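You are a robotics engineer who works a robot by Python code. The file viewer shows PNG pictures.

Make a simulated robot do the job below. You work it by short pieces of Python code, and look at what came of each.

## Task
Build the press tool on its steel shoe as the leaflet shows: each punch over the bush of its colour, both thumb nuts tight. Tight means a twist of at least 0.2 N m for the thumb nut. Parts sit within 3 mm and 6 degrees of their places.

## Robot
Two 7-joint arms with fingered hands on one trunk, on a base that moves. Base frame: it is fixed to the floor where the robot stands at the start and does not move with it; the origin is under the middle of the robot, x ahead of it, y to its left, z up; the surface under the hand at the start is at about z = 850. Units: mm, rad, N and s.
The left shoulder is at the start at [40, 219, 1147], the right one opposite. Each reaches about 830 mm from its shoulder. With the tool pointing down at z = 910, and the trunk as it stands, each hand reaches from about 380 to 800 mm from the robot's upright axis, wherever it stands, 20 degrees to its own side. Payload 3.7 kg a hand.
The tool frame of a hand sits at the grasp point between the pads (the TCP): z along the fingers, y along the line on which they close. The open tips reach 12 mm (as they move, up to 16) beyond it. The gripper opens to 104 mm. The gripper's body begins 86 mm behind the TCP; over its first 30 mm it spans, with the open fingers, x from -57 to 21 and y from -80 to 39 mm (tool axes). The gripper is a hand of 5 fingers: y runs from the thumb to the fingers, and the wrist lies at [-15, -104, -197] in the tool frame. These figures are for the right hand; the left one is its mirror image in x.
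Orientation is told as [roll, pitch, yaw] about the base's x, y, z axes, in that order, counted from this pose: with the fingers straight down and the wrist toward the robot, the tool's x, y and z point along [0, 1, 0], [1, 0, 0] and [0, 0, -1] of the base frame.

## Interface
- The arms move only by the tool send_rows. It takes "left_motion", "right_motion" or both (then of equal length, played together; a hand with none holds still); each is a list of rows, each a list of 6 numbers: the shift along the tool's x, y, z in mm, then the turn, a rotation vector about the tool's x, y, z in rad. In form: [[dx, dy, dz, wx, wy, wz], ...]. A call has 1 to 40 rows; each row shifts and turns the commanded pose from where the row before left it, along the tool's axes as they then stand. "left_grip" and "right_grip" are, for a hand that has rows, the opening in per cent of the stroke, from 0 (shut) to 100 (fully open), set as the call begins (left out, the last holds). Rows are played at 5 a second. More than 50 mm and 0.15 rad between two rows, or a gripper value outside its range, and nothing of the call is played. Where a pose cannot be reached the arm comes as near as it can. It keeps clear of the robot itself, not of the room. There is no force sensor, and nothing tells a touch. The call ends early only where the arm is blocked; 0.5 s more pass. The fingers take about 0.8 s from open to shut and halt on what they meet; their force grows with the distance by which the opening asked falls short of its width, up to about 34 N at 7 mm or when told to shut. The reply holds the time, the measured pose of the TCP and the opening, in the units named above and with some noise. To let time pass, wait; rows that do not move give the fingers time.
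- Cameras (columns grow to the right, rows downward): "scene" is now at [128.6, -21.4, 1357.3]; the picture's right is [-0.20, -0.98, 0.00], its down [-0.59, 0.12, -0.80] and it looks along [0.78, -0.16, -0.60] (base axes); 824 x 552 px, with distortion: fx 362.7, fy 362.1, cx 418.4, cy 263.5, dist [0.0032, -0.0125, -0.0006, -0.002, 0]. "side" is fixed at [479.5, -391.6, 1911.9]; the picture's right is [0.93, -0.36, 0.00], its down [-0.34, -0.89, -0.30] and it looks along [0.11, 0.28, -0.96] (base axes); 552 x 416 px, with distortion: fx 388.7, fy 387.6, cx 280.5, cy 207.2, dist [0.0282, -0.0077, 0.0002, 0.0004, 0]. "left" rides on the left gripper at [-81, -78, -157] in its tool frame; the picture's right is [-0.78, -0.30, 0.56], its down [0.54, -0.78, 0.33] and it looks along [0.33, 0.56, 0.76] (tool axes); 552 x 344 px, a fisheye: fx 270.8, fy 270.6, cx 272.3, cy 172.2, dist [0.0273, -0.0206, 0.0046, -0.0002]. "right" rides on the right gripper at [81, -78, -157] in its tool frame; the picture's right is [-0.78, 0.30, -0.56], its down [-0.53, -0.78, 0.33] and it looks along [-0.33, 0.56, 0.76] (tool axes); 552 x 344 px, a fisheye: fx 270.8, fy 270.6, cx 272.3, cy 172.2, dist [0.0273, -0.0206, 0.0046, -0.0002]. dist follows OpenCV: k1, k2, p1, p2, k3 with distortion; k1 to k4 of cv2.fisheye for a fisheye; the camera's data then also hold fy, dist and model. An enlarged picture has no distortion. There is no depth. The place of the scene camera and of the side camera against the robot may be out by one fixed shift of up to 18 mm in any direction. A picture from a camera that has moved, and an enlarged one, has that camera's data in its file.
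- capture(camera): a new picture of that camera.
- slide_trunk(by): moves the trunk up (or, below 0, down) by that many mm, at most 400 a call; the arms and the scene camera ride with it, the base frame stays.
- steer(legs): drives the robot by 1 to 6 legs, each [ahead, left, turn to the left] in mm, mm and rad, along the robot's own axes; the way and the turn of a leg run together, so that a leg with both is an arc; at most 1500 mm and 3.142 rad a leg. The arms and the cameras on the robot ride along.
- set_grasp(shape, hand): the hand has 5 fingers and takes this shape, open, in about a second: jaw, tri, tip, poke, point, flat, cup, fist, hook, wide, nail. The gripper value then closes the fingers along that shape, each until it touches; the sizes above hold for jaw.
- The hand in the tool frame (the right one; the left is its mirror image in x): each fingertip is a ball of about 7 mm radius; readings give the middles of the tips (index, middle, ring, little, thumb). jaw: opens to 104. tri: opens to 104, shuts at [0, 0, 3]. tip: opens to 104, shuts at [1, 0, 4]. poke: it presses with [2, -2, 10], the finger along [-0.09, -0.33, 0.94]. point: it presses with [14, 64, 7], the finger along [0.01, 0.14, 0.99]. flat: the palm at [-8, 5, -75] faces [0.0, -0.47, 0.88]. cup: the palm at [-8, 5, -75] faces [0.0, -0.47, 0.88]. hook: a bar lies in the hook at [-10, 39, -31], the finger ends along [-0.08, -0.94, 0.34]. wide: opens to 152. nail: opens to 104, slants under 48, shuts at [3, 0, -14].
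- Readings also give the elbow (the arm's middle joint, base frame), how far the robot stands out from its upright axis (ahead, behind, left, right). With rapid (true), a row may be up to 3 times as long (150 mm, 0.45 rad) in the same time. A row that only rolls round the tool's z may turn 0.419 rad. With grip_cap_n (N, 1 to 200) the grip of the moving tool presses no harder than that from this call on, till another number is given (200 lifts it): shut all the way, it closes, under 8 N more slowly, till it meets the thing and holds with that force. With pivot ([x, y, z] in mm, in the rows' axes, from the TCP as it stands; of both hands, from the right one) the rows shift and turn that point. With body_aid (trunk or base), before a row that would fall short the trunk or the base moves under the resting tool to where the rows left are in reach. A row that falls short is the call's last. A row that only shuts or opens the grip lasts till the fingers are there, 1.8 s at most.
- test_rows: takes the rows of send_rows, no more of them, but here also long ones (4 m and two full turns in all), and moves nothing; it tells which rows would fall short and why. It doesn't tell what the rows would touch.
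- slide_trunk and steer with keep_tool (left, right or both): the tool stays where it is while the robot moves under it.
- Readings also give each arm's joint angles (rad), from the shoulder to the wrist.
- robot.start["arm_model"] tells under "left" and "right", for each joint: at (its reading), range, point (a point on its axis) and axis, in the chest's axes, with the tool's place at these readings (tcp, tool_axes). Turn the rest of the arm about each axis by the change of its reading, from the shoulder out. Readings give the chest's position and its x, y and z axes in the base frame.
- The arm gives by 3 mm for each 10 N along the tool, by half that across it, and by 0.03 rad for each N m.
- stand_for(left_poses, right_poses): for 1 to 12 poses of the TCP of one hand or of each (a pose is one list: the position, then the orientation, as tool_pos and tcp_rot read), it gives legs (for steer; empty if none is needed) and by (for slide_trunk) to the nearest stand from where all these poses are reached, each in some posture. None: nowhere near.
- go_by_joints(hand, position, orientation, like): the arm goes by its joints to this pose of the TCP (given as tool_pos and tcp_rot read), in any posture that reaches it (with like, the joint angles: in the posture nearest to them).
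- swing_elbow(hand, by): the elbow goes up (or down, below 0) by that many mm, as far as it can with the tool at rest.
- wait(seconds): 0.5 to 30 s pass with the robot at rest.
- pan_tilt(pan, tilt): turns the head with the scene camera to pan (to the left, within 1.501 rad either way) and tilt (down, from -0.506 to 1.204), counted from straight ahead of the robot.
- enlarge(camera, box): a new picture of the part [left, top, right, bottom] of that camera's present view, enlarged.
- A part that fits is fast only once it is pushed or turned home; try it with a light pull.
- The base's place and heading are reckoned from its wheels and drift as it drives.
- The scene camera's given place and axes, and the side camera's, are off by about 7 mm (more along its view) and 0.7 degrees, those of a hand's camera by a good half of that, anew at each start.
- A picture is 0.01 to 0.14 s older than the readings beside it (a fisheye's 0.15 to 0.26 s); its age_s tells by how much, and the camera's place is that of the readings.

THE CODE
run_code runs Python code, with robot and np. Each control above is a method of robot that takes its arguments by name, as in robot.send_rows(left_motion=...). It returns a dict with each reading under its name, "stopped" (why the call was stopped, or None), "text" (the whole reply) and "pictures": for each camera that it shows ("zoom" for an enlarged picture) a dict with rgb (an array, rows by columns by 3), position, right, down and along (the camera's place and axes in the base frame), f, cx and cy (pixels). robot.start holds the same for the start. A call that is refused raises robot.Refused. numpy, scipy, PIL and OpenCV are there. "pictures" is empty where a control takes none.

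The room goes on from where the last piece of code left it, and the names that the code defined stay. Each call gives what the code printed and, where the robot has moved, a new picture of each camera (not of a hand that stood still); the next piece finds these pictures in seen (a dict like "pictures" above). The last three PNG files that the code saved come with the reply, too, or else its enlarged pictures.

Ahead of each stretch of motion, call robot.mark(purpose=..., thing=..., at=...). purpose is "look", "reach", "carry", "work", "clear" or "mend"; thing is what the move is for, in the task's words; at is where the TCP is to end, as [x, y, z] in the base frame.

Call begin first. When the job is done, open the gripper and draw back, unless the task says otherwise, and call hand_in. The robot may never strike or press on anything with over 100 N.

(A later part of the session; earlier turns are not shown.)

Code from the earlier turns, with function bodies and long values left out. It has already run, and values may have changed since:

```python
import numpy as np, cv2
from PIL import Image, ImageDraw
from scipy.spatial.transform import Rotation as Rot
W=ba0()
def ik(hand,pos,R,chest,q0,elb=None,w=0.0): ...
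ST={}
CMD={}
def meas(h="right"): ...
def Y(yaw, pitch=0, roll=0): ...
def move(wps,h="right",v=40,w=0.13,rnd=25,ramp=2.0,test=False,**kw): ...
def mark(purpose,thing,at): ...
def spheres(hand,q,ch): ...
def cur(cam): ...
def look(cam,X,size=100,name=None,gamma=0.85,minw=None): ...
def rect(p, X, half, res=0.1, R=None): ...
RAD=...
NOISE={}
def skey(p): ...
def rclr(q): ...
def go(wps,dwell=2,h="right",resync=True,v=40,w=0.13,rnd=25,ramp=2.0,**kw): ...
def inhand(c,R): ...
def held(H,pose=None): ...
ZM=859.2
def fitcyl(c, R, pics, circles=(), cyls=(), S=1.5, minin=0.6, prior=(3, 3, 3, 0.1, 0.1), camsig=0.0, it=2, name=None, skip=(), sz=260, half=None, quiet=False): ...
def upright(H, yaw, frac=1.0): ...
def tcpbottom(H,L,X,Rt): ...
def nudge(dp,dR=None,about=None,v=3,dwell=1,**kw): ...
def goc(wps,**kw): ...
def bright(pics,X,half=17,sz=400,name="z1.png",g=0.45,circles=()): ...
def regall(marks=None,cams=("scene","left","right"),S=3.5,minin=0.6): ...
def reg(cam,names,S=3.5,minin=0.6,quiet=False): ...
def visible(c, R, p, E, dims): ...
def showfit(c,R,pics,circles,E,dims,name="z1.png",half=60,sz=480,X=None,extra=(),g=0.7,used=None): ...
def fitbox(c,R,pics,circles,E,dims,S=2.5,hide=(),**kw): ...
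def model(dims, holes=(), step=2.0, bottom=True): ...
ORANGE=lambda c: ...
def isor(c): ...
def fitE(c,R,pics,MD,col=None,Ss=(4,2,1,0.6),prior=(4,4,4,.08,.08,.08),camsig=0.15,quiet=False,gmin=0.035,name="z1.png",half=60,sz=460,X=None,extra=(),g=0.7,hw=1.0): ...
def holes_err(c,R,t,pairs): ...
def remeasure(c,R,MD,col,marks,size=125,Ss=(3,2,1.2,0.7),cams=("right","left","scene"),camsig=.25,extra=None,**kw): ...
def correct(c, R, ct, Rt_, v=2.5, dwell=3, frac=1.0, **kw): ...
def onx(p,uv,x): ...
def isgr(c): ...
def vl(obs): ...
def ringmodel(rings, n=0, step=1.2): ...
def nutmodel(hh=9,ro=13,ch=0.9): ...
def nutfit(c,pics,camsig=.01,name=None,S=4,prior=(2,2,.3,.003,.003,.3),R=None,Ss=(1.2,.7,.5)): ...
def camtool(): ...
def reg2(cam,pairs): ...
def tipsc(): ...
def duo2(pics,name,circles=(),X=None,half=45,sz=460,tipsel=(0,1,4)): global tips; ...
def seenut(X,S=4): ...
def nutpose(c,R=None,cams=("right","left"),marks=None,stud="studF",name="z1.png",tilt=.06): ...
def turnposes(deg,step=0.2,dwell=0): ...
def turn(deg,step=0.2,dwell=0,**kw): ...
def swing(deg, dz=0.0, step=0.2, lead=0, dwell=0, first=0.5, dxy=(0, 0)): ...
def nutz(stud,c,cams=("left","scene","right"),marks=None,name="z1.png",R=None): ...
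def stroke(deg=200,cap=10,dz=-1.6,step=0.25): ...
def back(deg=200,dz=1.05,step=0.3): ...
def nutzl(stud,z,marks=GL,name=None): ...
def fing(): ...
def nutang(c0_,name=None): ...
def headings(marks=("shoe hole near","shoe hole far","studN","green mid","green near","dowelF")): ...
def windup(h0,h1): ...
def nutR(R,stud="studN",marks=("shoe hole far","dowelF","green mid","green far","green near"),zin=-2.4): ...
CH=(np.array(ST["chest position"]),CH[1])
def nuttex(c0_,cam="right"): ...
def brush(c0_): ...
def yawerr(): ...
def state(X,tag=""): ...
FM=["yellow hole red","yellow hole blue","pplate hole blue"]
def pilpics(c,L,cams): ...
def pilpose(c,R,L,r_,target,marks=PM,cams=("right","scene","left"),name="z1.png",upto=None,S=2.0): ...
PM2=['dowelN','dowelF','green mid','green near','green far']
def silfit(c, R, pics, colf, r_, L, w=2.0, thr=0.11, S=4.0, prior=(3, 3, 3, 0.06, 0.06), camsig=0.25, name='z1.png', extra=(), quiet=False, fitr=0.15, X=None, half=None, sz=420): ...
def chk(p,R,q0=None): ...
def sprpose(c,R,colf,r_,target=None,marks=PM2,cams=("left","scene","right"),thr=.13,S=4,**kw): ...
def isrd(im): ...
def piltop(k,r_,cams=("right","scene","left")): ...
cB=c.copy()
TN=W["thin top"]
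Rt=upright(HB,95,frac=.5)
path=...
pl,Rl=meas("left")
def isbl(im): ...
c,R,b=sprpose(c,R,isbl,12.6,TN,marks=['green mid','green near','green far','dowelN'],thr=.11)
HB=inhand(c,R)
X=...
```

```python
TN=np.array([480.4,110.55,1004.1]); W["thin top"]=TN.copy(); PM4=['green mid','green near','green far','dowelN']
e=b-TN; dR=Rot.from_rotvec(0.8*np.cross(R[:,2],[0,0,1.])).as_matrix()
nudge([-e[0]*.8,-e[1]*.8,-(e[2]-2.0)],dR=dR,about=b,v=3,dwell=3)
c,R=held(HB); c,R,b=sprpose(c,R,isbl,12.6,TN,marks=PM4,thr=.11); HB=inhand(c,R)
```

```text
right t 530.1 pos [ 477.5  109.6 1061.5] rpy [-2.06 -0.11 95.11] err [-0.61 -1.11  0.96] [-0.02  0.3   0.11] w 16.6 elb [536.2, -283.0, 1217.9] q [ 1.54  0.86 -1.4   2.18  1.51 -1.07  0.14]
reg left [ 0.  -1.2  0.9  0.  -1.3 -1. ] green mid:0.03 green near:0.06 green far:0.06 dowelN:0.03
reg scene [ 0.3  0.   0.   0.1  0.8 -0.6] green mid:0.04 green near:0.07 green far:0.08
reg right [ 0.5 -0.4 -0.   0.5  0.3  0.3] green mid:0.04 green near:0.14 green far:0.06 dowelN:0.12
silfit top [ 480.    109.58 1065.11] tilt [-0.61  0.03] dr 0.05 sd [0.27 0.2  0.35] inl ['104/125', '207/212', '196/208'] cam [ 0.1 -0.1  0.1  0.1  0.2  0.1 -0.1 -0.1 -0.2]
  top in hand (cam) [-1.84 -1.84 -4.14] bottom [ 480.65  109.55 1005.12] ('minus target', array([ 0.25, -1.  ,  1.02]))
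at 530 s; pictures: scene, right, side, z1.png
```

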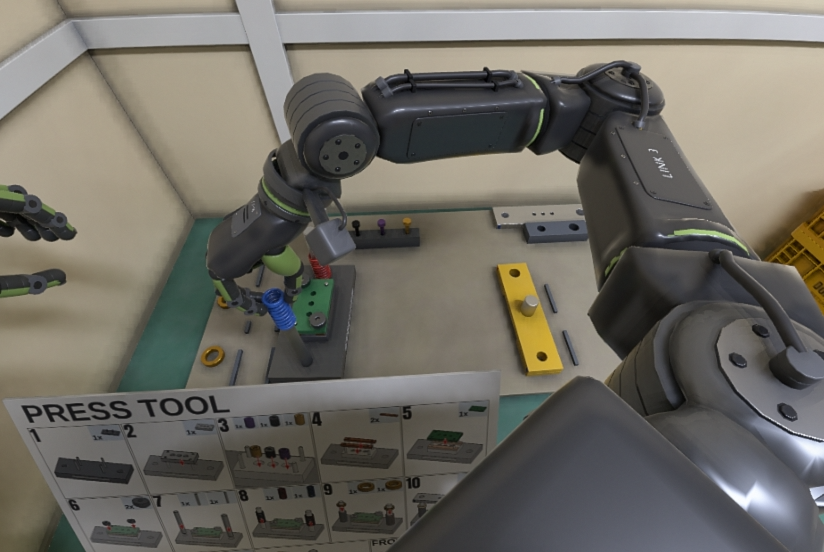

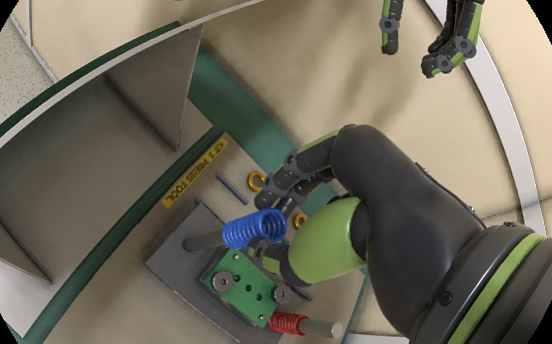

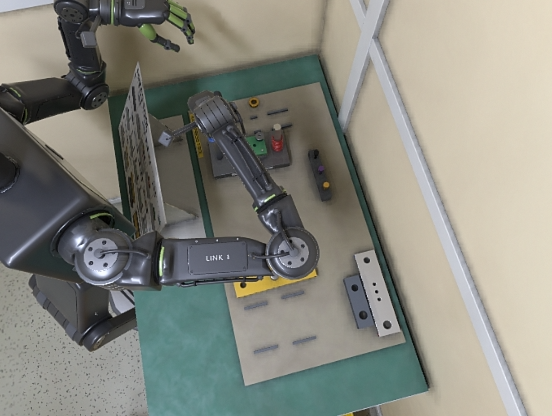

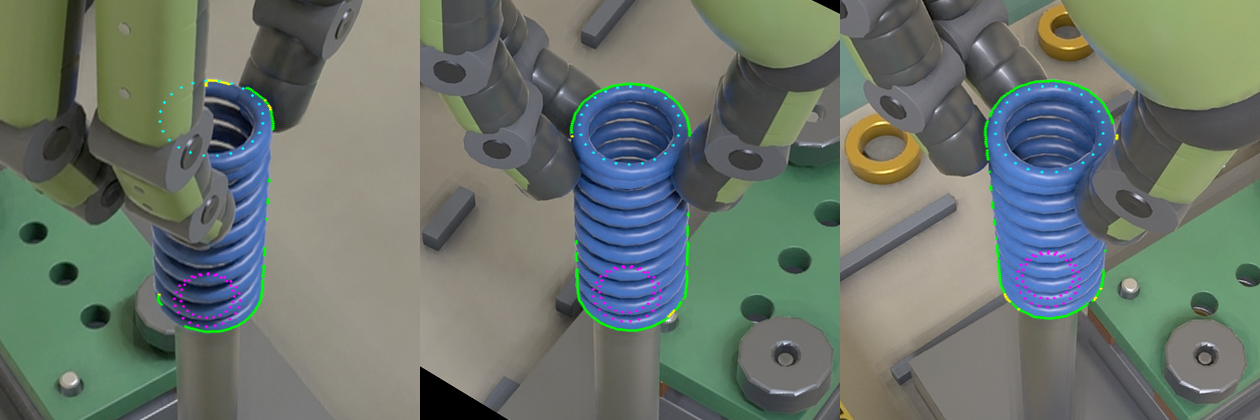

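```python
p0,R0_=CMD["right"]
goc([(p0+[0,.7,-2],R0_),(p0+[0,.8,-18],R0_)],v=4,rnd=1,ramp=1,dwell=3); fing()
c,R=held(HB); c,R,b=sprpose(c,R,isbl,12.6,TN,marks=PM4,thr=.11); HB=inhand(c,R)
print(chk(meas()[0]-[0,0,b[2]-884.3],meas()[1]))
```

```text
right t 532.0 pos [ 479.7  111.5 1043.1] rpy [-2.06 -0.11 95.11] err [ 1.59 -0.01  0.56] [-0.02  0.3   0.11] w 16.6 elb [535.7, -282.3, 1209.5] q [ 1.5   0.86 -1.42  2.18  1.47 -1.04  0.14]
   tips [[8.3, 14.8, 3.7], [-9.5, 14.7, 4.2], [0.4, -18.7, 2.7]] skew -1.7
reg left [-0.3 -1.2  0.6  0.9 -0.8 -0.8] green near:0.08 green mid:0.04 dowelN:0.03
reg scene [ 0.3  0.   0.   0.2  0.8 -0.5] green mid:0.03 green near:0.07 green far:0.08
reg right [ 0.9 -0.7 -0.8  0.2  0.8  0.2] green mid:0.06 green near:0.12 green far:0.05 dowelN:0.13
silfit top [ 480.76  110.93 1047.61] tilt [-0.28  0.08] dr 0.03 sd [0.27 0.19 0.37] inl ['85/112', '221/223', '175/185'] cam [ 0.1 -0.   0.1 -0.1  0.  -0.  -0.   0.  -0.1]
  top in hand (cam) [-1.87 -1.47 -4.5 ] bottom [481.05 110.85 987.61] ('minus target', array([  0.65,   0.3 , -16.49]))
(array([ 1.25,  0.84, -1.55,  2.11,  1.17, -0.85,  0.12]), (38, 197, 910), np.float64(0.0))
at 532 s; pictures: scene, right, side, z1.png
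```

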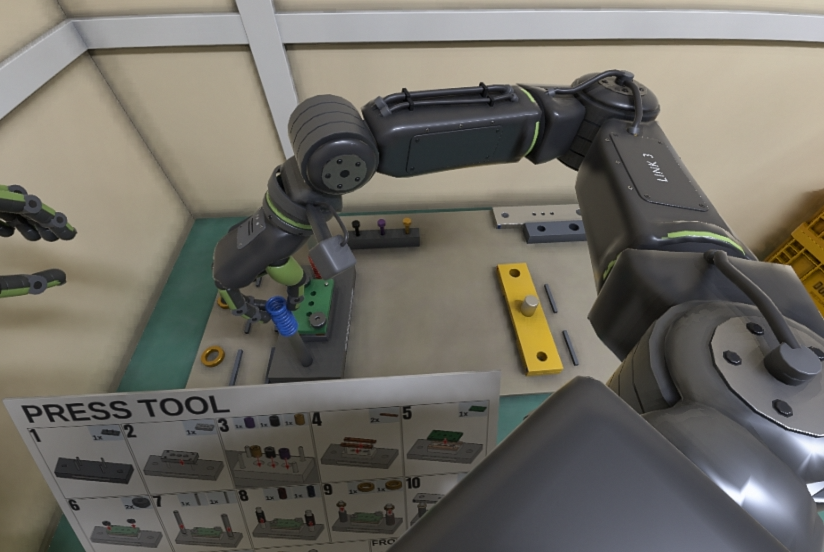

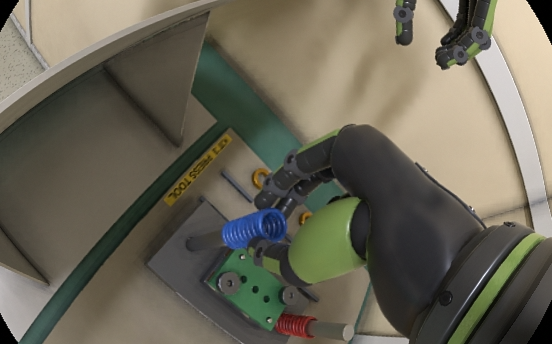

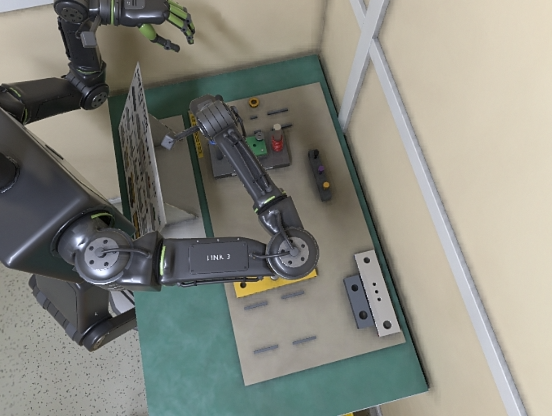

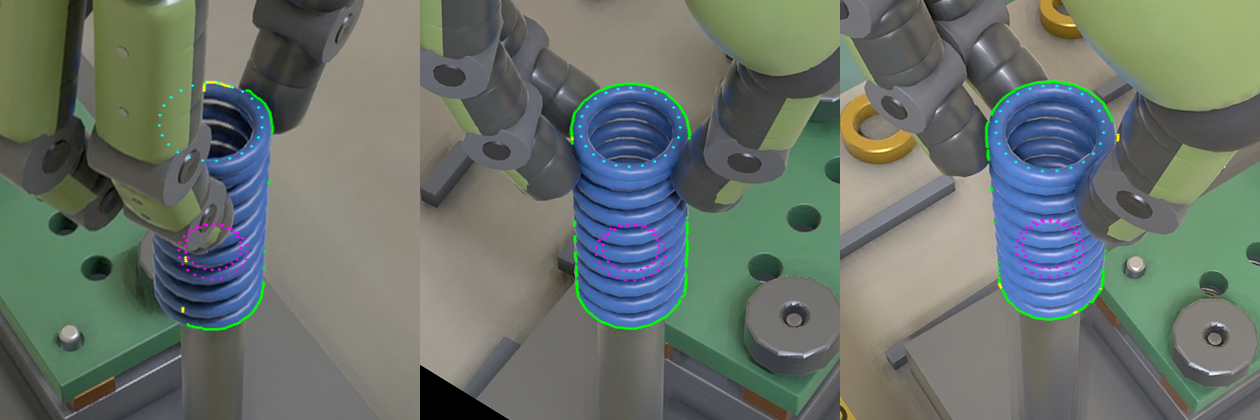

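```python
nudge([-0.8,-0.2,-(b[2]-884.3-0.5)],v=12,dwell=3); fing()
c,R=held(HB); c,R,b=sprpose(c,R,isbl,12.6,W["shoe hole near"],marks=PM4,thr=.11,cams=("scene","right"))
out=[]
for k in ("ring small top","ring big top"):
    pics=[p_ for p_ in (look(cam,W[k],90) for cam in ("left","scene","side")) if p_ is not None]
    bright(pics,W[k]-[0,0,5],half=40,sz=400,g=.7,name="t.png",circles=[(W[k],RAD.get(k,9))]); out.append(np.array(Image.open("t.png")))
Image.fromarray(np.vstack(out)).save("z2.png"); print(RAD)
```

```text
right t 534.7 pos [476.4 110.5 940.2] rpy [-2.18 -0.29 95.11] err [-0.91 -0.81  0.47] [0.16 0.2  0.11] w 16.7 elb [529.0, -283.3, 1162.0] q [ 1.29  0.85 -1.55  2.15  1.19 -0.87  0.14]
   tips [[8.3, 14.8, 3.7], [-9.5, 14.7, 4.2], [0.4, -18.7, 2.7]] skew -1.7
reg scene no marks
reg right [ 0.6  1.7  2.8 -0.2  0.3 -6.2] green mid:0.16 green far:0.08 dowelN:0.18
silfit top [481.61 110.93 941.18] tilt [-0.6   0.25] dr 0.09 sd [0.58 0.44 0.95] inl ['166/171', '155/178'] cam [ 0.2 -0.2  0.1 -0.2  0.2 -0.1]
  top in hand (cam) [-2.48 -1.2  -4.03] bottom [482.24 110.67 881.19] ('minus target', array([ 2.4 ,  0.32, -3.12]))
{'shoe hole far': 10.4, 'shoe hole near': 8.45, 'die h1': 3.65, 'die h2': 3.65, 'die h3': 3.65, 'die h4': 3.65, 'die mid': 7.35, 'strip1 hole a': 3.6, 'strip1 hole b': 3.6, 'green mid hole': 4.6, 'pplate hole blue': 8.45, 'strip2 a': 3.6, 'strip2 b': 3.6, 'yellow hole red': 10.45, 'yellow hole blue': 8.5, 'black punch': 7.6, 'purple punch': 7.6, 'gold punch': 7.6, 'purple bush': 6.4, 'gold bush': 6.4, 'studF': 2.03, 'dowelF': 2.15, 'dowelN': 2.15, 'studN': 2.03, 'hole gold': 7.35, 'hole black': 7.35, 'hole purple': 7.35, 'gold top': 3.3, 'green mid': 4.6, 'green near': 4.6, 'green far': 4.6, 'thick top': 8.45, 'thin top': 6.45}
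at 535 s; pictures: scene, right, side, z1.png, t.png, z2.png
```

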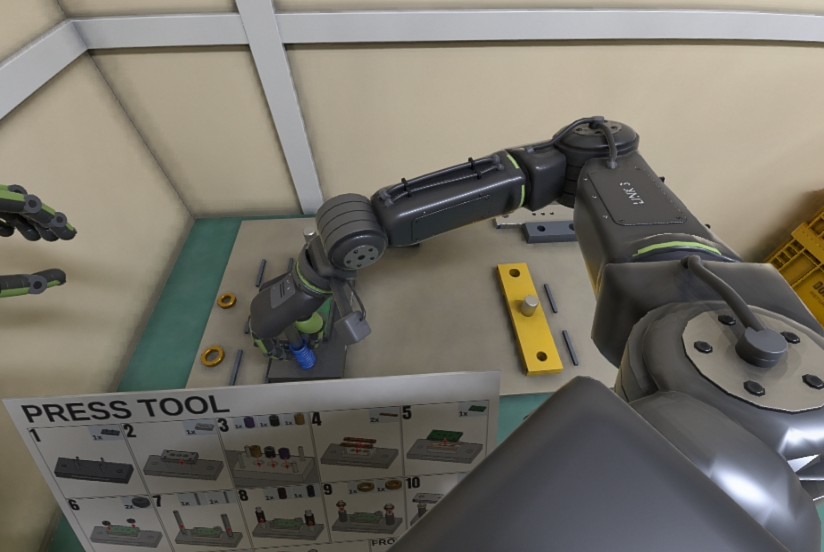

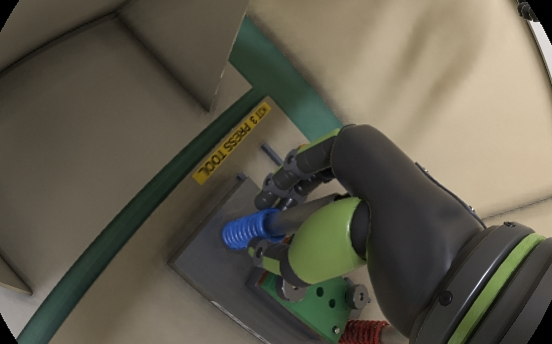

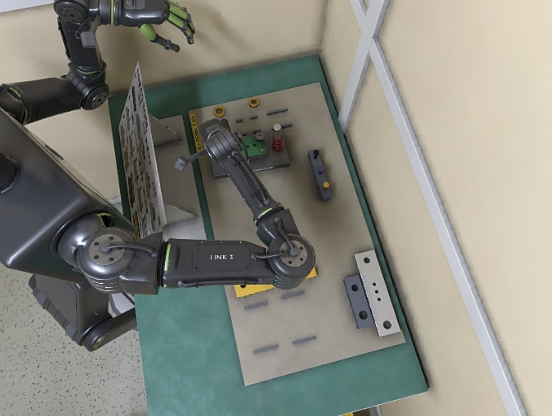

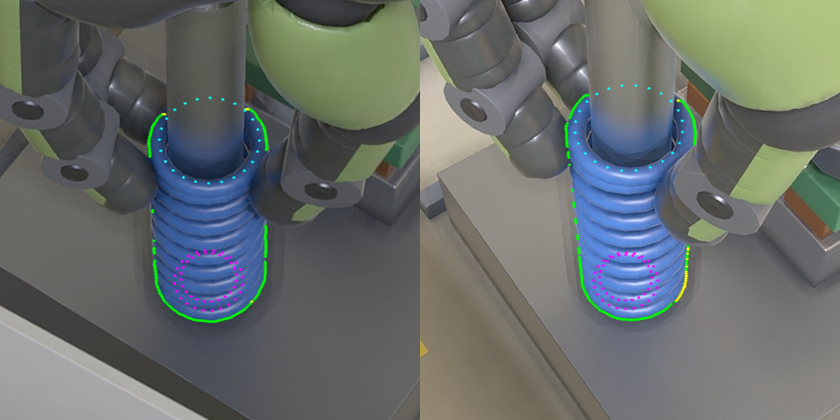

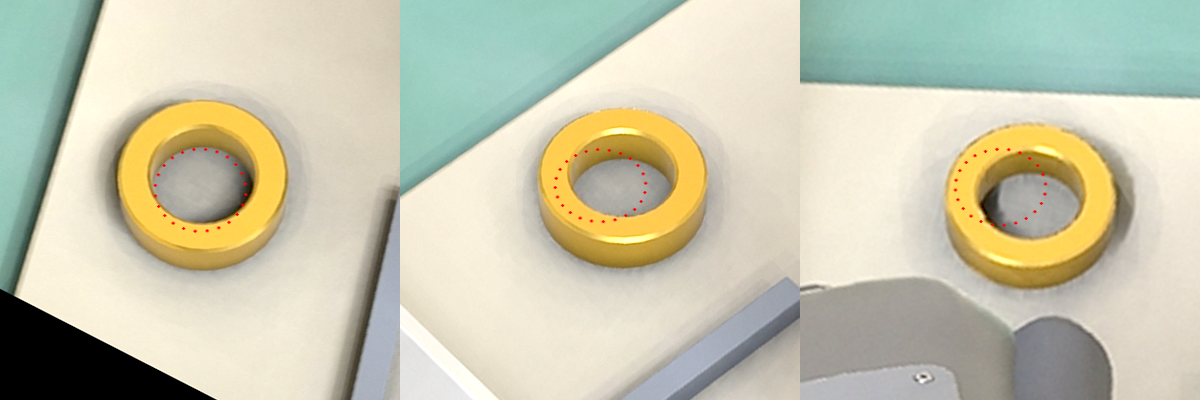

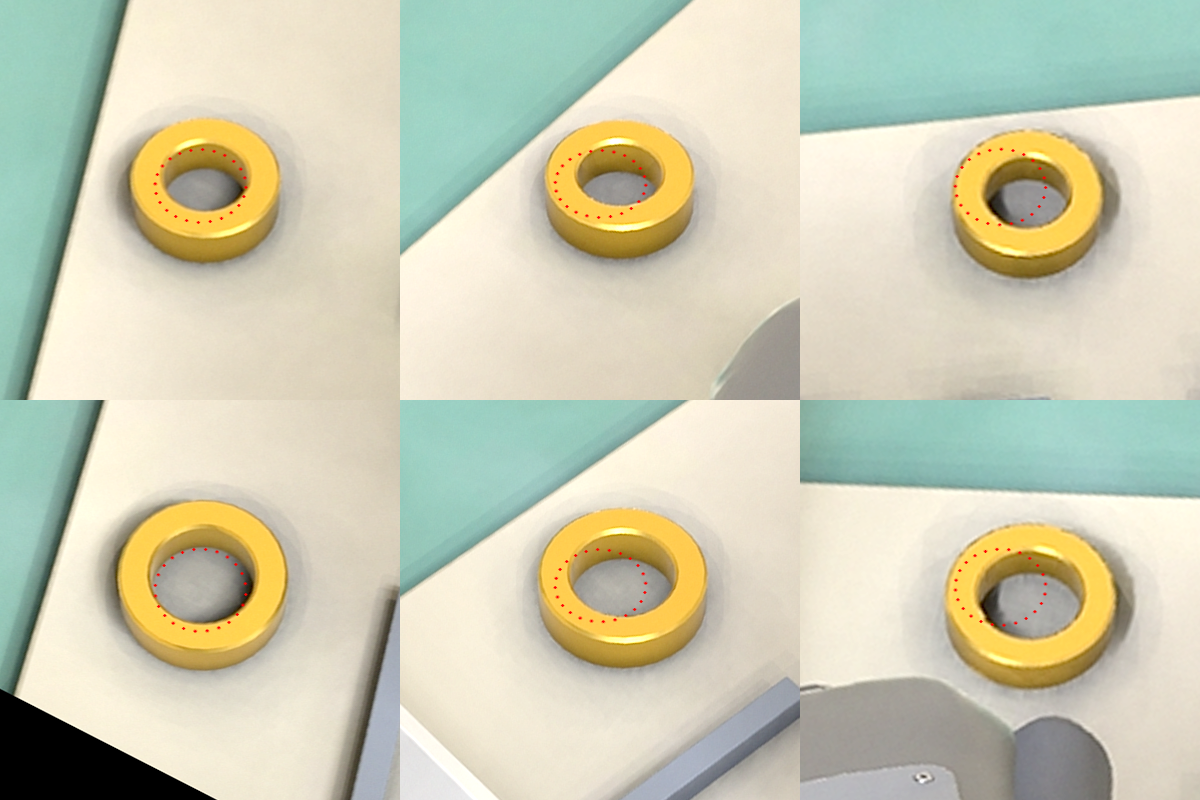

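```python
def isgo(im):
    im=im.astype(float); a=im[...,0]-im[...,2]; return a/(im.sum(-1)+40)
reg("scene",FM)
RG={}
for k,r_,c0 in (("small",15.,[637.5,257,869.3]),("big",17.,[528.5,264.5,869.3])):
    pics=[look(cam,np.array(c0),70) for cam in ("left","scene","side")]
    for L in (9,10,11,12):
        c=np.array(c0); c[2]=ZM+L
        c,_=silfit(c,np.eye(3),pics,isgo,r_,L,w=.6,thr=.2,S=6,prior=(3,3,.5,.002,.002),fitr=1,camsig=.5,name=f"z{1+(k=='big')}.png" if L==10 else None)
        if L==10: RG[k]=c
```

```text
reg scene [ 0.  -0.   0.2 -0.5  0.2  0.1] yellow hole red:0.04 yellow hole blue:0.02 pplate hole blue:0.03
silfit top [637.14 257.34 868.12] tilt [-0.01  0.01] dr -0.11 sd [0.39 0.35 0.43] inl ['173/193', '178/194', '164/198'] cam [ 0.7 -0.1  0.4 -0.5  0.1 -0.3 -0.2 -0.  -0. ]
silfit top [636.89 257.18 869.03] tilt [0.01 0.01] dr -0.36 sd [0.39 0.35 0.43] inl ['171/191', '186/194', '163/197'] cam [ 0.8 -0.2  0.4 -0.5  0.2 -0.2 -0.3  0.  -0. ]
silfit top [636.68 257.04 869.91] tilt [0.02 0.02] dr -0.62 sd [0.39 0.35 0.43] inl ['151/190', '171/196', '155/195'] cam [ 0.8 -0.3  0.5 -0.4  0.2 -0.2 -0.4  0.1 -0. ]
silfit top [636.48 256.9  870.77] tilt [0.03 0.02] dr -0.89 sd [0.39 0.35 0.43] inl ['143/192', '159/196', '142/194'] cam [ 0.8 -0.3  0.5 -0.4  0.2 -0.1 -0.5  0.2  0. ]
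silfit top [528.25 265.61 868.12] tilt [-0.    0.01] dr -0.1 sd [0.34 0.35 0.44] inl ['179/228', '203/225', '187/221'] cam [ 0.9 -0.3  0.2 -0.6  0.2 -0.2 -0.3  0.   0.1]
silfit top [528.06 265.42 869.06] tilt [0.01 0.02] dr -0.34 sd [0.34 0.35 0.44] inl ['172/230', '212/223', '183/222'] cam [ 0.9 -0.3  0.2 -0.6  0.2 -0.1 -0.4  0.1  0.1]
silfit top [527.9  265.24 869.98] tilt [0.01 0.03] dr -0.57 sd [0.35 0.35 0.44] inl ['158/226', '195/220', '174/225'] cam [ 1.  -0.4  0.2 -0.5  0.2 -0.1 -0.5  0.1  0.1]
silfit top [527.76 265.08 870.88] tilt [0.02 0.03] dr -0.79 sd [0.35 0.35 0.44] inl ['150/229', '180/222', '149/220'] cam [ 1.  -0.5  0.2 -0.5  0.3 -0.  -0.6  0.2  0.1]
at 535 s; pictures: z1.png, z2.png
```

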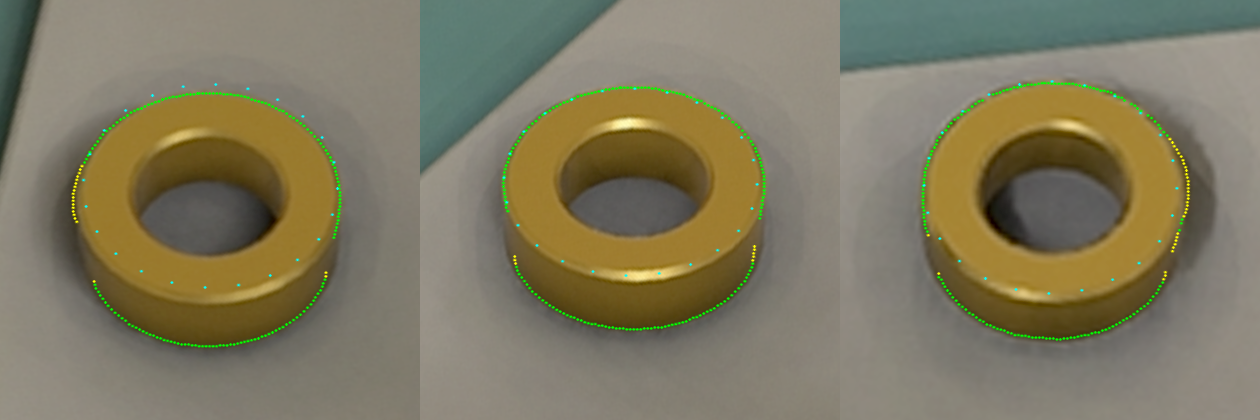

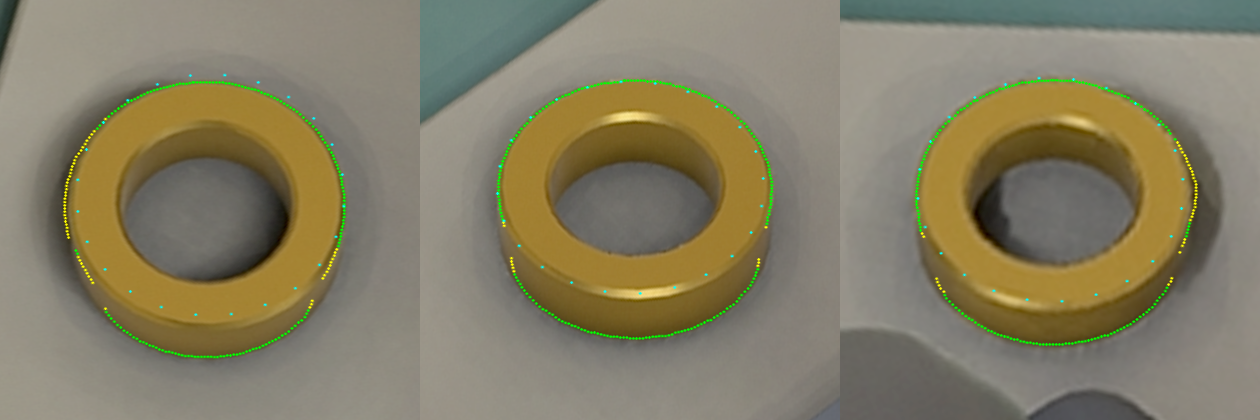

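```python
def planv(cam,X,half,sz=600,z=None,name="z1.png",marks=(),grid=20):
    p=look(cam,X,2.4*half); rs=2*half/sz
    F=np.array([[0,1,0],[-1,0,0],[0,0,1.]])   # picture right = -y, up = +x
    im=rect(p,X,half,rs,F)[:sz,:sz]; im=(255*(im/255.)**.7).astype(np.uint8).copy()
    for v in np.arange(np.ceil((X[0]-half)/grid)*grid,X[0]+half,grid):
        u=int(sz/2-(v-X[0])/rs); cv2.line(im,(0,u),(12,u),(255,0,0),1); cv2.putText(im,str(int(v)),(13,u+4),0,.35,(255,0,0),1)
    for v in np.arange(np.ceil((X[1]-half)/grid)*grid,X[1]+half,grid):
        u=int(sz/2-(v-X[1])/rs); cv2.line(im,(u,0),(u,12),(255,0,0),1); cv2.putText(im,str(int(v)),(u-10,24),0,.35,(255,0,0),1)
    for Q,r_ in marks: cv2.circle(im,(int(sz/2-(Q[1]-X[1])/rs),int(sz/2-(Q[0]-X[0])/rs)),int(r_/rs),(255,0,255),1,cv2.LINE_AA)
    if name: Image.fromarray(im).save(name)
    return im
def tipsat(p,R,w):
    return [(p+R@np.array(t),7) for t in ([8.6,w,4],[-8.8,w,4],[0,-w-.7,3])]
RG={"small":np.array([637,257.2,869.2]),"big":np.array([528.1,265.4,869.2])}
mk=tipsat(RG["small"],Y(80),28)+tipsat(RG["big"],Y(90),30)
planv("left",np.array([585,245,865.]),110,marks=mk,sz=700)
for k in RG:
    for yaw in (60,70,80,90,100): print(k,yaw,chk(RG[k]+[0,0,2],Y(yaw)))
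```

```text
small 60 (array([ 1.2 ,  0.31, -1.52,  1.22,  0.97, -0.8 ,  0.49]), (45, 162, 841), np.float64(0.0))
small 70 (array([ 1.22,  0.31, -1.53,  1.16,  1.18, -0.74,  0.17]), (46, 170, 841), np.float64(0.0))
small 80 (array([ 1.2 ,  0.3 , -1.48,  1.08,  1.38, -0.75, -0.19]), (44, 160, 841), np.float64(0.0))
small 90 (array([ 1.18,  0.26, -1.4 ,  0.98,  1.54, -0.83, -0.54]), (39, 142, 841), np.float64(0.0))
small 100 (array([ 1.17,  0.21, -1.33,  0.84,  1.65, -0.95, -0.85]), (33, 125, 841), np.float64(0.01))
big 60 (array([ 1.1 ,  0.3 , -1.49,  1.57,  0.66, -1.02,  0.83]), (33, 229, 841), np.float64(0.0))
big 70 (array([ 1.09,  0.32, -1.47,  1.54,  0.79, -0.93,  0.57]), (36, 227, 841), np.float64(0.0))
big 80 (array([ 1.17,  0.34, -1.56,  1.49,  1.  , -0.8 ,  0.35]), (44, 218, 841), np.float64(0.0))
big 90 (array([ 1.19,  0.33, -1.57,  1.43,  1.22, -0.76,  0.03]), (45, 216, 841), np.float64(0.0))
big 100 (array([ 1.17,  0.31, -1.52,  1.35,  1.41, -0.8 , -0.32]), (43, 220, 841), np.float64(0.0))
at 535 s; pictures: z1.png
```

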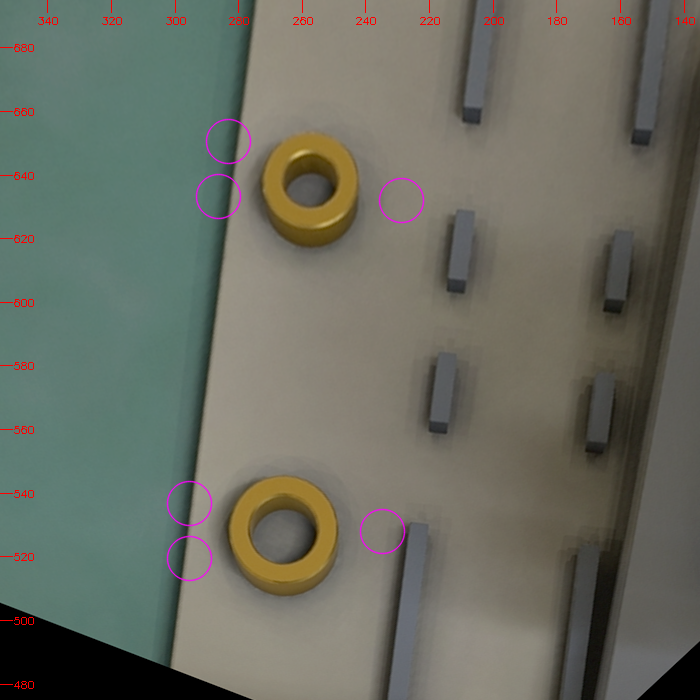

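```python
def pclr(q,extra=()):
    S,r_,t,R=spheres("right",q,CH); out=[]
    for X,rr in [(W["thin top"],8),(W["thick top"],10)]+list(extra):
        d=np.hypot(np.maximum(np.linalg.norm(S[:,:2]-X[:2],axis=1)-rr,0),np.maximum(S[:,2]-X[2],0))-r_; out.append(round(d.min()))
    return out
def chk(p,R,q0=None):
    o=ik("right",np.array(p,float),R,CH,np.array(ST["right_joint angles"]) if q0 is None else q0); q_=o[0]
    return np.round(q_,2),rclr(q_),pclr(q_),round(float(o[1]),2)
Rk=Y(100); tk=np.array([528.1,265.4,ZM+11.7])
print(chk(tk,Rk),chk([637,257,871],Y(80)))
assert min(chk(tk,Rk)[2])>15
p,R_=meas()
mark("clear","blue spring",p+[0,0,90])
nudge([0.3,0,-0.5],v=2,dwell=2,grip=39,cap=20)
mark("reach","big gold ring",tk)
go([(p+[0,0,98],R_),(np.array([522,250,1010.]),Rk),(tk+[0,0,60],Rk),(tk+[0,0,22],Rk)],v=36,rnd=15,dwell=3); fing()
def ringpose(c,R,r_,target=None,marks=PM4,cams=("left","scene","right"),S=4,doreg=True,**kw):
    if doreg: regall(marks,cams=cams)
    pics=[p_ for p_ in (look(cam,c-R[:,2]*5,70) for cam in cams) if p_ is not None]
    ex=[(target,r_-8.55),(target-[0,0,1.5],r_-7)] if target is not None else ()
    c,R=silfit(c,R,pics,isgo,r_,10,w=1.2,thr=.2,S=S+2,name=None,quiet=True,**kw)
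    c,R=silfit(c,R,pics,isgo,r_,10,w=1.2,thr=.2,S=1.2,extra=ex,half=30,**kw)
    b=c-10*R[:,2]; pc,Rc=camtool(); print("  top in hand (cam)",Rc.T@(c-pc),"bottom",b,"" if target is None else ("minus target",b-target))
    return c,R,b
c,R,b=ringpose(RG["big"],np.eye(3),17,cams=("scene","right"),marks=PM4+["thin top"],prior=(3,3,.2,.002,.002))
```

```text
(array([ 1.17,  0.31, -1.52,  1.35,  1.41, -0.8 , -0.32]), (43, 220, 841), [34, 67], 0.0) (array([ 1.2 ,  0.3 , -1.48,  1.08,  1.38, -0.75, -0.19]), (44, 160, 841), [71, 30], 0.0)
right t 536.3 pos [477.2 109.6 938.4] rpy [-2.12 -0.17 95.  ] err [-0.41 -1.71 -0.83] [ 0.04  0.25 -0.  ] w 40.4 elb [528.0, -285.5, 1159.6] q [ 1.29  0.85 -1.55  2.15  1.19 -0.87  0.14]
right t 539.6 pos [527.3 266.1 890.6] rpy [  0.11   0.29 100.04] err [-0.8  0.7 -2.3] [-0.3   0.06  0.04] w 40.4 elb [533.1, -125.9, 1131.0] q [ 1.25  0.33 -1.53  1.41  1.44 -0.83 -0.26]
   tips [[9.1, 28.0, 4.3], [-8.7, 27.6, 3.7], [0.1, -28.7, 2.8]] skew 0.1
reg scene [ 0.2 -0.1  0.1 -0.3  1.1  0.4] green mid:0.05 green near:0.11 green far:0.03 thin top:0.01 dowelN:1.16
reg right no marks
silfit top [528.67 263.95 869.17] tilt [-0.    0.01] dr -0.17 sd [0.22 0.22 0.2 ] inl ['194/207', '192/205'] cam [-0.1 -0.4 -0.3  0.1  0.4  0.3]
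  top in hand (cam) [ 0.28 -3.85 19.6 ] bottom [528.67 263.95 859.17]
at 540 s; pictures: scene, right, side, z1.png
```

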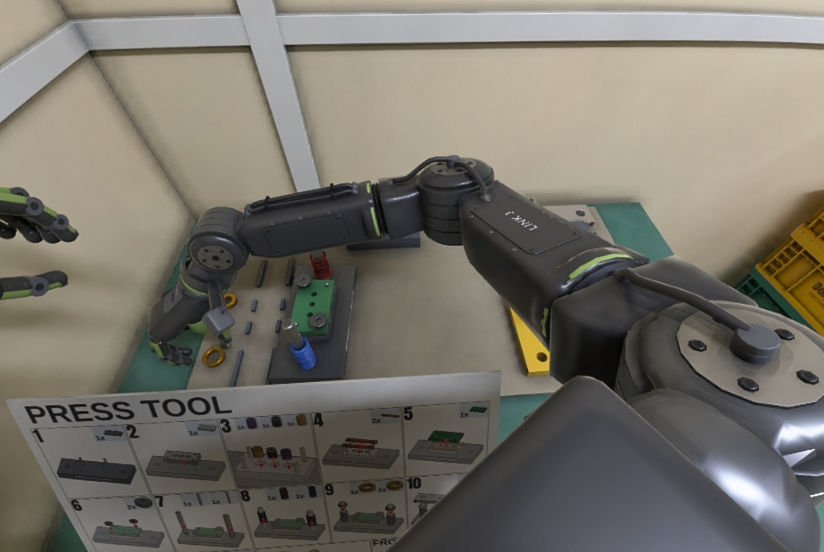

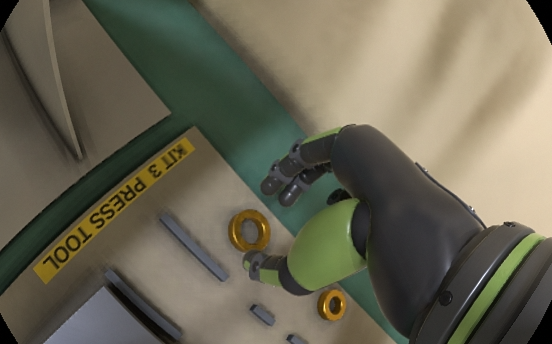

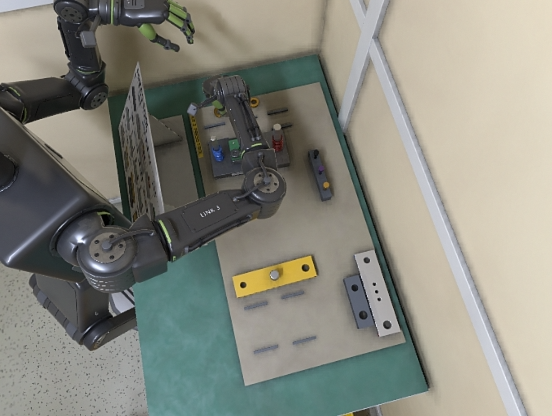

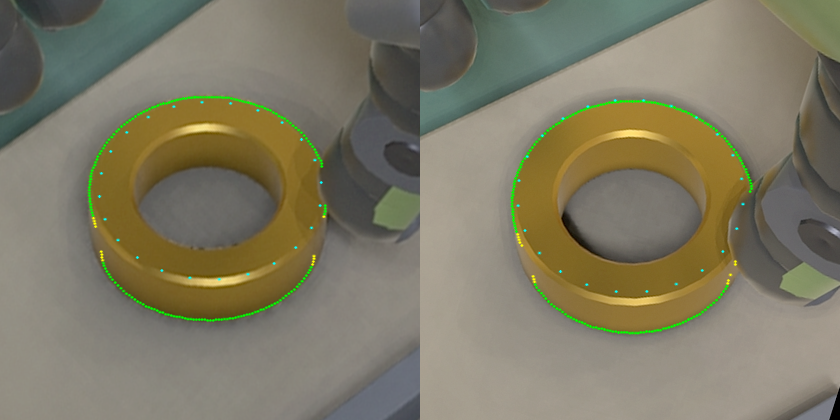

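```python
regall(PM4+["thin top"],cams=("scene","left"))
cb,_=silfit(RG["big"],np.eye(3),[look(cam,RG["big"],70) for cam in ("scene",)],isgo,17,10,w=1.2,thr=.2,S=3,prior=(3,3,.05,.001,.001),camsig=.01,name=None)
def solo(cam,c,r_):
    return silfit(c,np.eye(3),[look(cam,c,70)],isgo,r_,10,w=1.2,thr=.2,S=5,prior=(5,5,.02,.001,.001),camsig=.01,name=None,quiet=True,fitr=.5)[0]
NOISE.pop(skey(cur("right")),None)
a1=solo("right",cb,17); a2=solo("right",RG["small"],15); print(a1,a2,RG)
reg2("right",[(a1,cb),(a2,RG["small"])])
pc,Rc=camtool(); print(pc,meas()[0],"top in hand",Rc.T@(cb-pc))
duo2([look(cam,cb,110) for cam in ("scene","left","right")],"z1.png",circles=[(cb,16)],X=cb+[0,0,8],half=45,sz=420)
```

```text
reg scene [ 0.1 -0.2  0.1 -0.3  1.1 -0.2] green mid:0.04 green near:0.08 green far:0.03 thin top:0.05
reg left [ 0.5 -0.4  0.5 -1.2 -0.3 -3. ] green far:0.10 thin top:0.05 dowelN:0.63
silfit top [528.73 264.46 869.2 ] tilt [0. 0.] dr -0.15 sd [0.09 0.09 0.05] inl ['191/205'] cam [-0.  0.  0.]
[528.49 263.31 869.2 ] [636.2  255.09 869.2 ] {'small': array([637. , 257.2, 869.2]), 'big': array([528.1, 265.4, 869.2])}
reg2 [ 0.7 -0.7  0.4  1.   0.4 -1.8] [0.31 0.38]
[528.38 269.16 889.19] [527.3 266.1 890.6] top in hand [ 0.47 -4.6  20.02]
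at 540 s; pictures: z1.png
```

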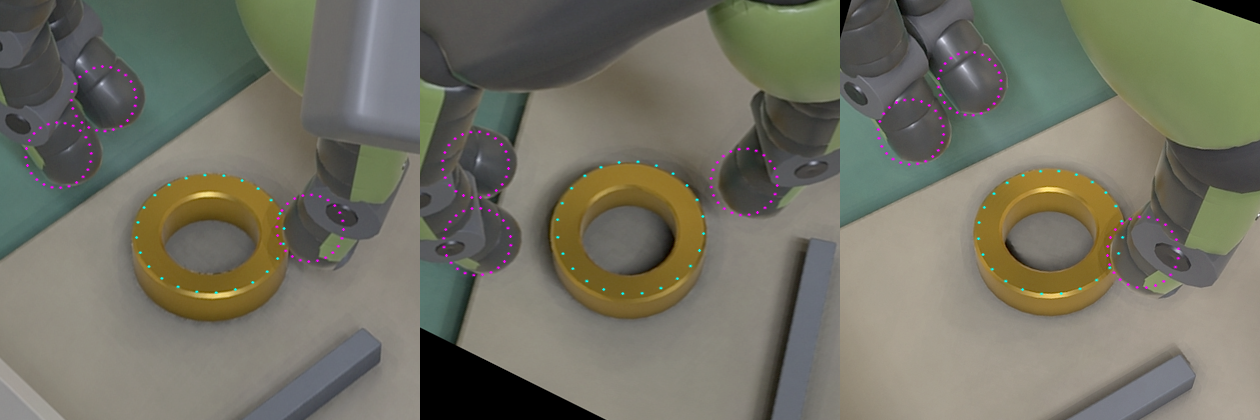

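```python
d=Rc@(Rc.T@(cb-pc)-np.array([0,-0.4,1.6])); d[:2]*=.85; print(d)
p0,R0_=CMD["right"]
goc([(p0+[d[0],d[1],-6],R0_),(p0+d+[0,0,0.8],R0_)],v=4,rnd=2,ramp=1,dwell=3)
def ringhand(c,r_,other=None):
    NOISE.pop(skey(cur("right")),None); prs=[(solo("right",c,r_),c)]
    if other is not None: prs.append((solo("right",other[0],other[1]),other[0]))
    reg2("right",prs); pc,Rc=camtool(); print(pc,meas()[0],"top in hand",Rc.T@(c-pc)); return pc,Rc
regall(PM4+["thin top"],cams=("scene","left"))
pc,Rc=ringhand(cb,17)
duo2([look(cam,cb,110) for cam in ("scene","left","right")],"z1.png",circles=[(cb,16)],X=cb,half=45,sz=420)
```

```text
[  0.23  -3.66 -18.4 ]
right t 542.2 pos [528.5 262.2 876.6] rpy [  0.06   0.29 100.04] err [0.17 0.46 1.3 ] [-0.29  0.01  0.04] w 40.4 elb [533.4, -129.5, 1122.6] q [ 1.22  0.34 -1.53  1.39  1.43 -0.81 -0.29]
reg scene [ 0.4  0.2  0.1  0.5  0.6 -0.7] green mid:0.03 green near:0.05 green far:0.04 thin top:0.05
reg left no marks
reg2 [ 0.8 -1.1  0.2  0.6  0.4 -0.1] [0.09]
[528.42 263.77 875.02] [528.5 262.2 876.6] top in hand [-0.42  0.65  5.82]
at 542 s; pictures: scene, right, side, z1.png
```

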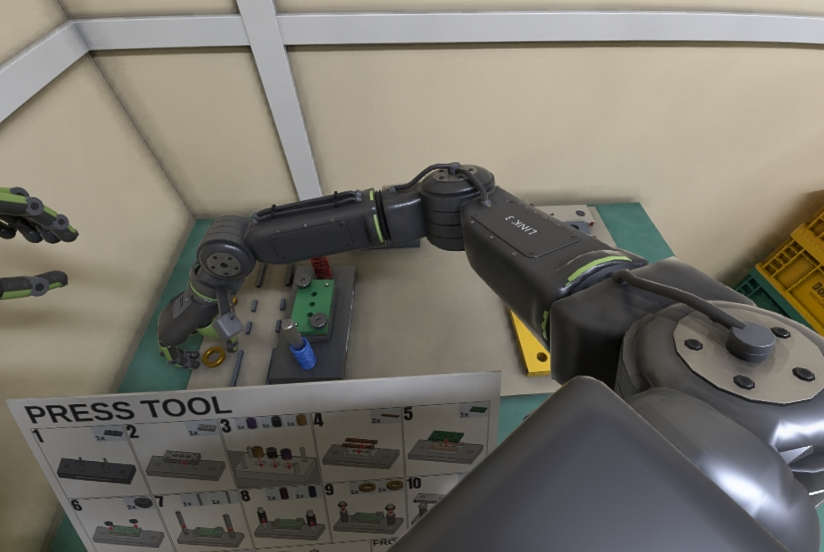

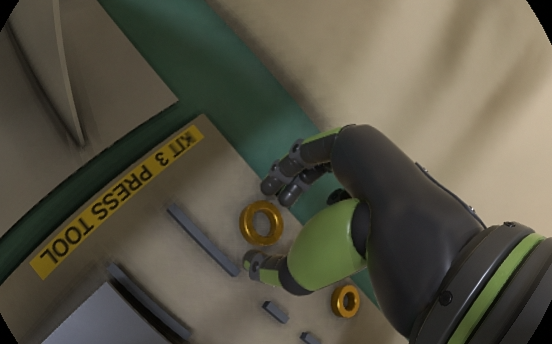

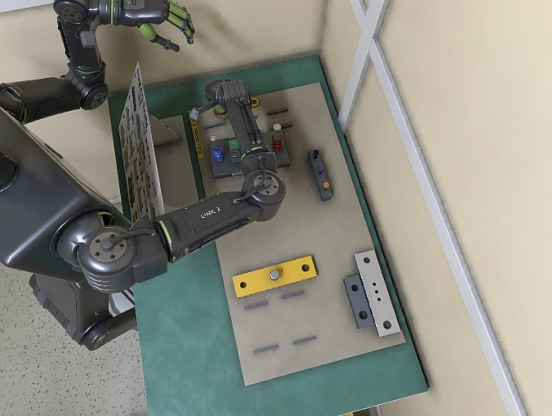

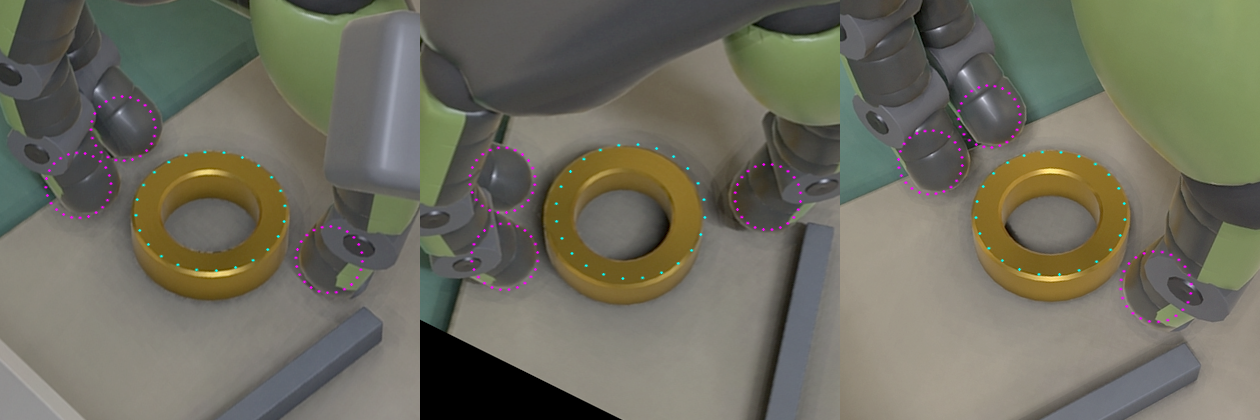

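```python
nudge([0,0.5,-4.3],v=2,dwell=3)
pc,Rc=ringhand(cb,17); fing()
reg("scene",PM4+["thin top"])
duo2([look(cam,cb,110) for cam in ("scene","right")],"z1.png",circles=[(cb,16)],X=cb,half=45,sz=520)
```

```text
right t 543.7 pos [528.  263.5 871.8] rpy [  0.11   0.29 100.04] err [-0.33  1.26  0.8 ] [-0.3   0.06  0.04] w 40.4 elb [529.9, -126.6, 1120.4] q [ 1.21  0.33 -1.54  1.39  1.42 -0.81 -0.29]
reg2 [ 1.  -0.1  0.   0.1  0.6 -0.1] [0.07]
[528.31 263.32 870.31] [528.  263.5 871.8] top in hand [-0.61  1.05  1.11]
   tips [[9.5, 26.9, 3.9], [-8.7, 27.6, 3.7], [0.1, -28.7, 2.8]] skew 0.3
reg scene [0.3 0.  0.2 0.2 0.6 0.3] green mid:0.04 green near:0.07 green far:0.01 thin top:0.05 dowelN:1.13
at 544 s; pictures: scene, right, side, z1.png
```

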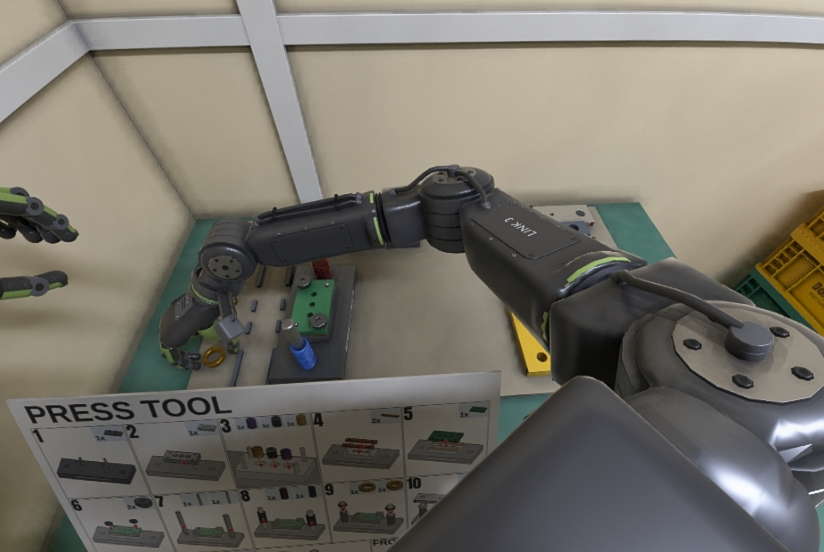

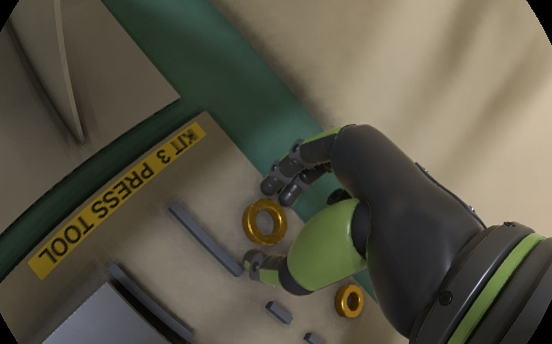

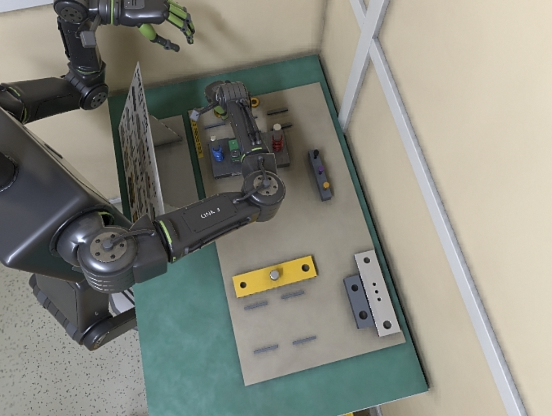

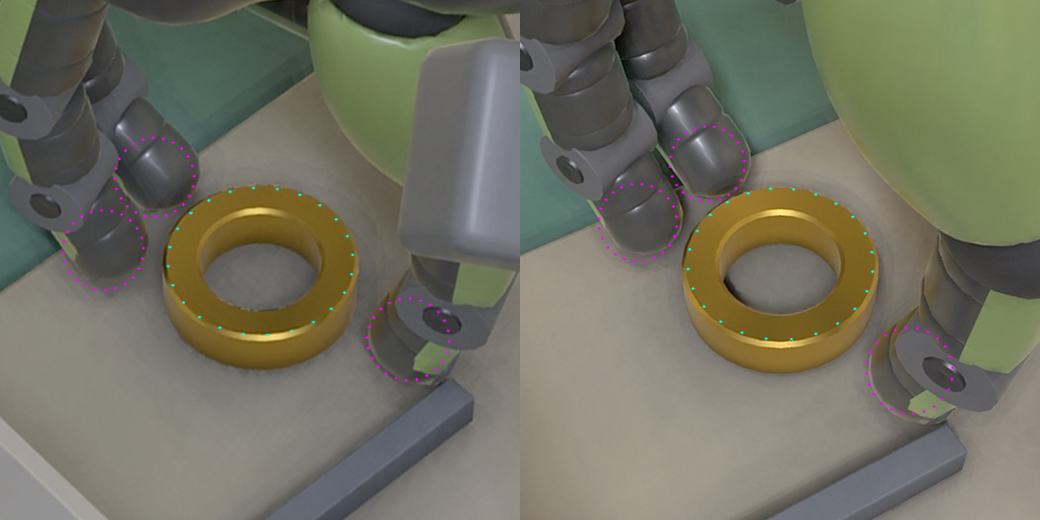

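```python
nudge([0,0.6,0],v=2,dwell=5,grip=0,cap=6); fing()
NOISE.pop(skey(cur("right")),None)
c,R,b=ringpose(cb,np.eye(3),17,cams=("right",),doreg=False,prior=(3,3,.3,.05,.05)); HG=inhand(c,R)
duo2([look(cam,cb,110) for cam in ("scene","right")],"z2.png",circles=[(cb,16)],X=cb,half=45,sz=520)
```

```text
right t 545.6 pos [529.7 262.2 872.4] rpy [ 0.11  0.4  99.98] err [ 1.37 -0.64  1.4 ] [-0.41  0.04 -0.02] w 27.1 elb [528.0, -125.3, 1120.4] q [ 1.21  0.33 -1.53  1.38  1.43 -0.81 -0.29]
   tips [[8.7, 19.3, 4.5], [-8.6, 20.7, 3.3], [-0.2, -22.7, 3.5]] skew 0.3
silfit top [531.46 262.46 869.24] tilt [ 0.43 -1.33] dr 0.04 sd [0.33 0.36 0.3 ] inl ['163/172'] cam [-0.  0. -0.]
  top in hand (cam) [-1.4  -1.41  1.87] bottom [531.38 262.69 859.24]
at 546 s; pictures: scene, right, side, z1.png, z2.png
```

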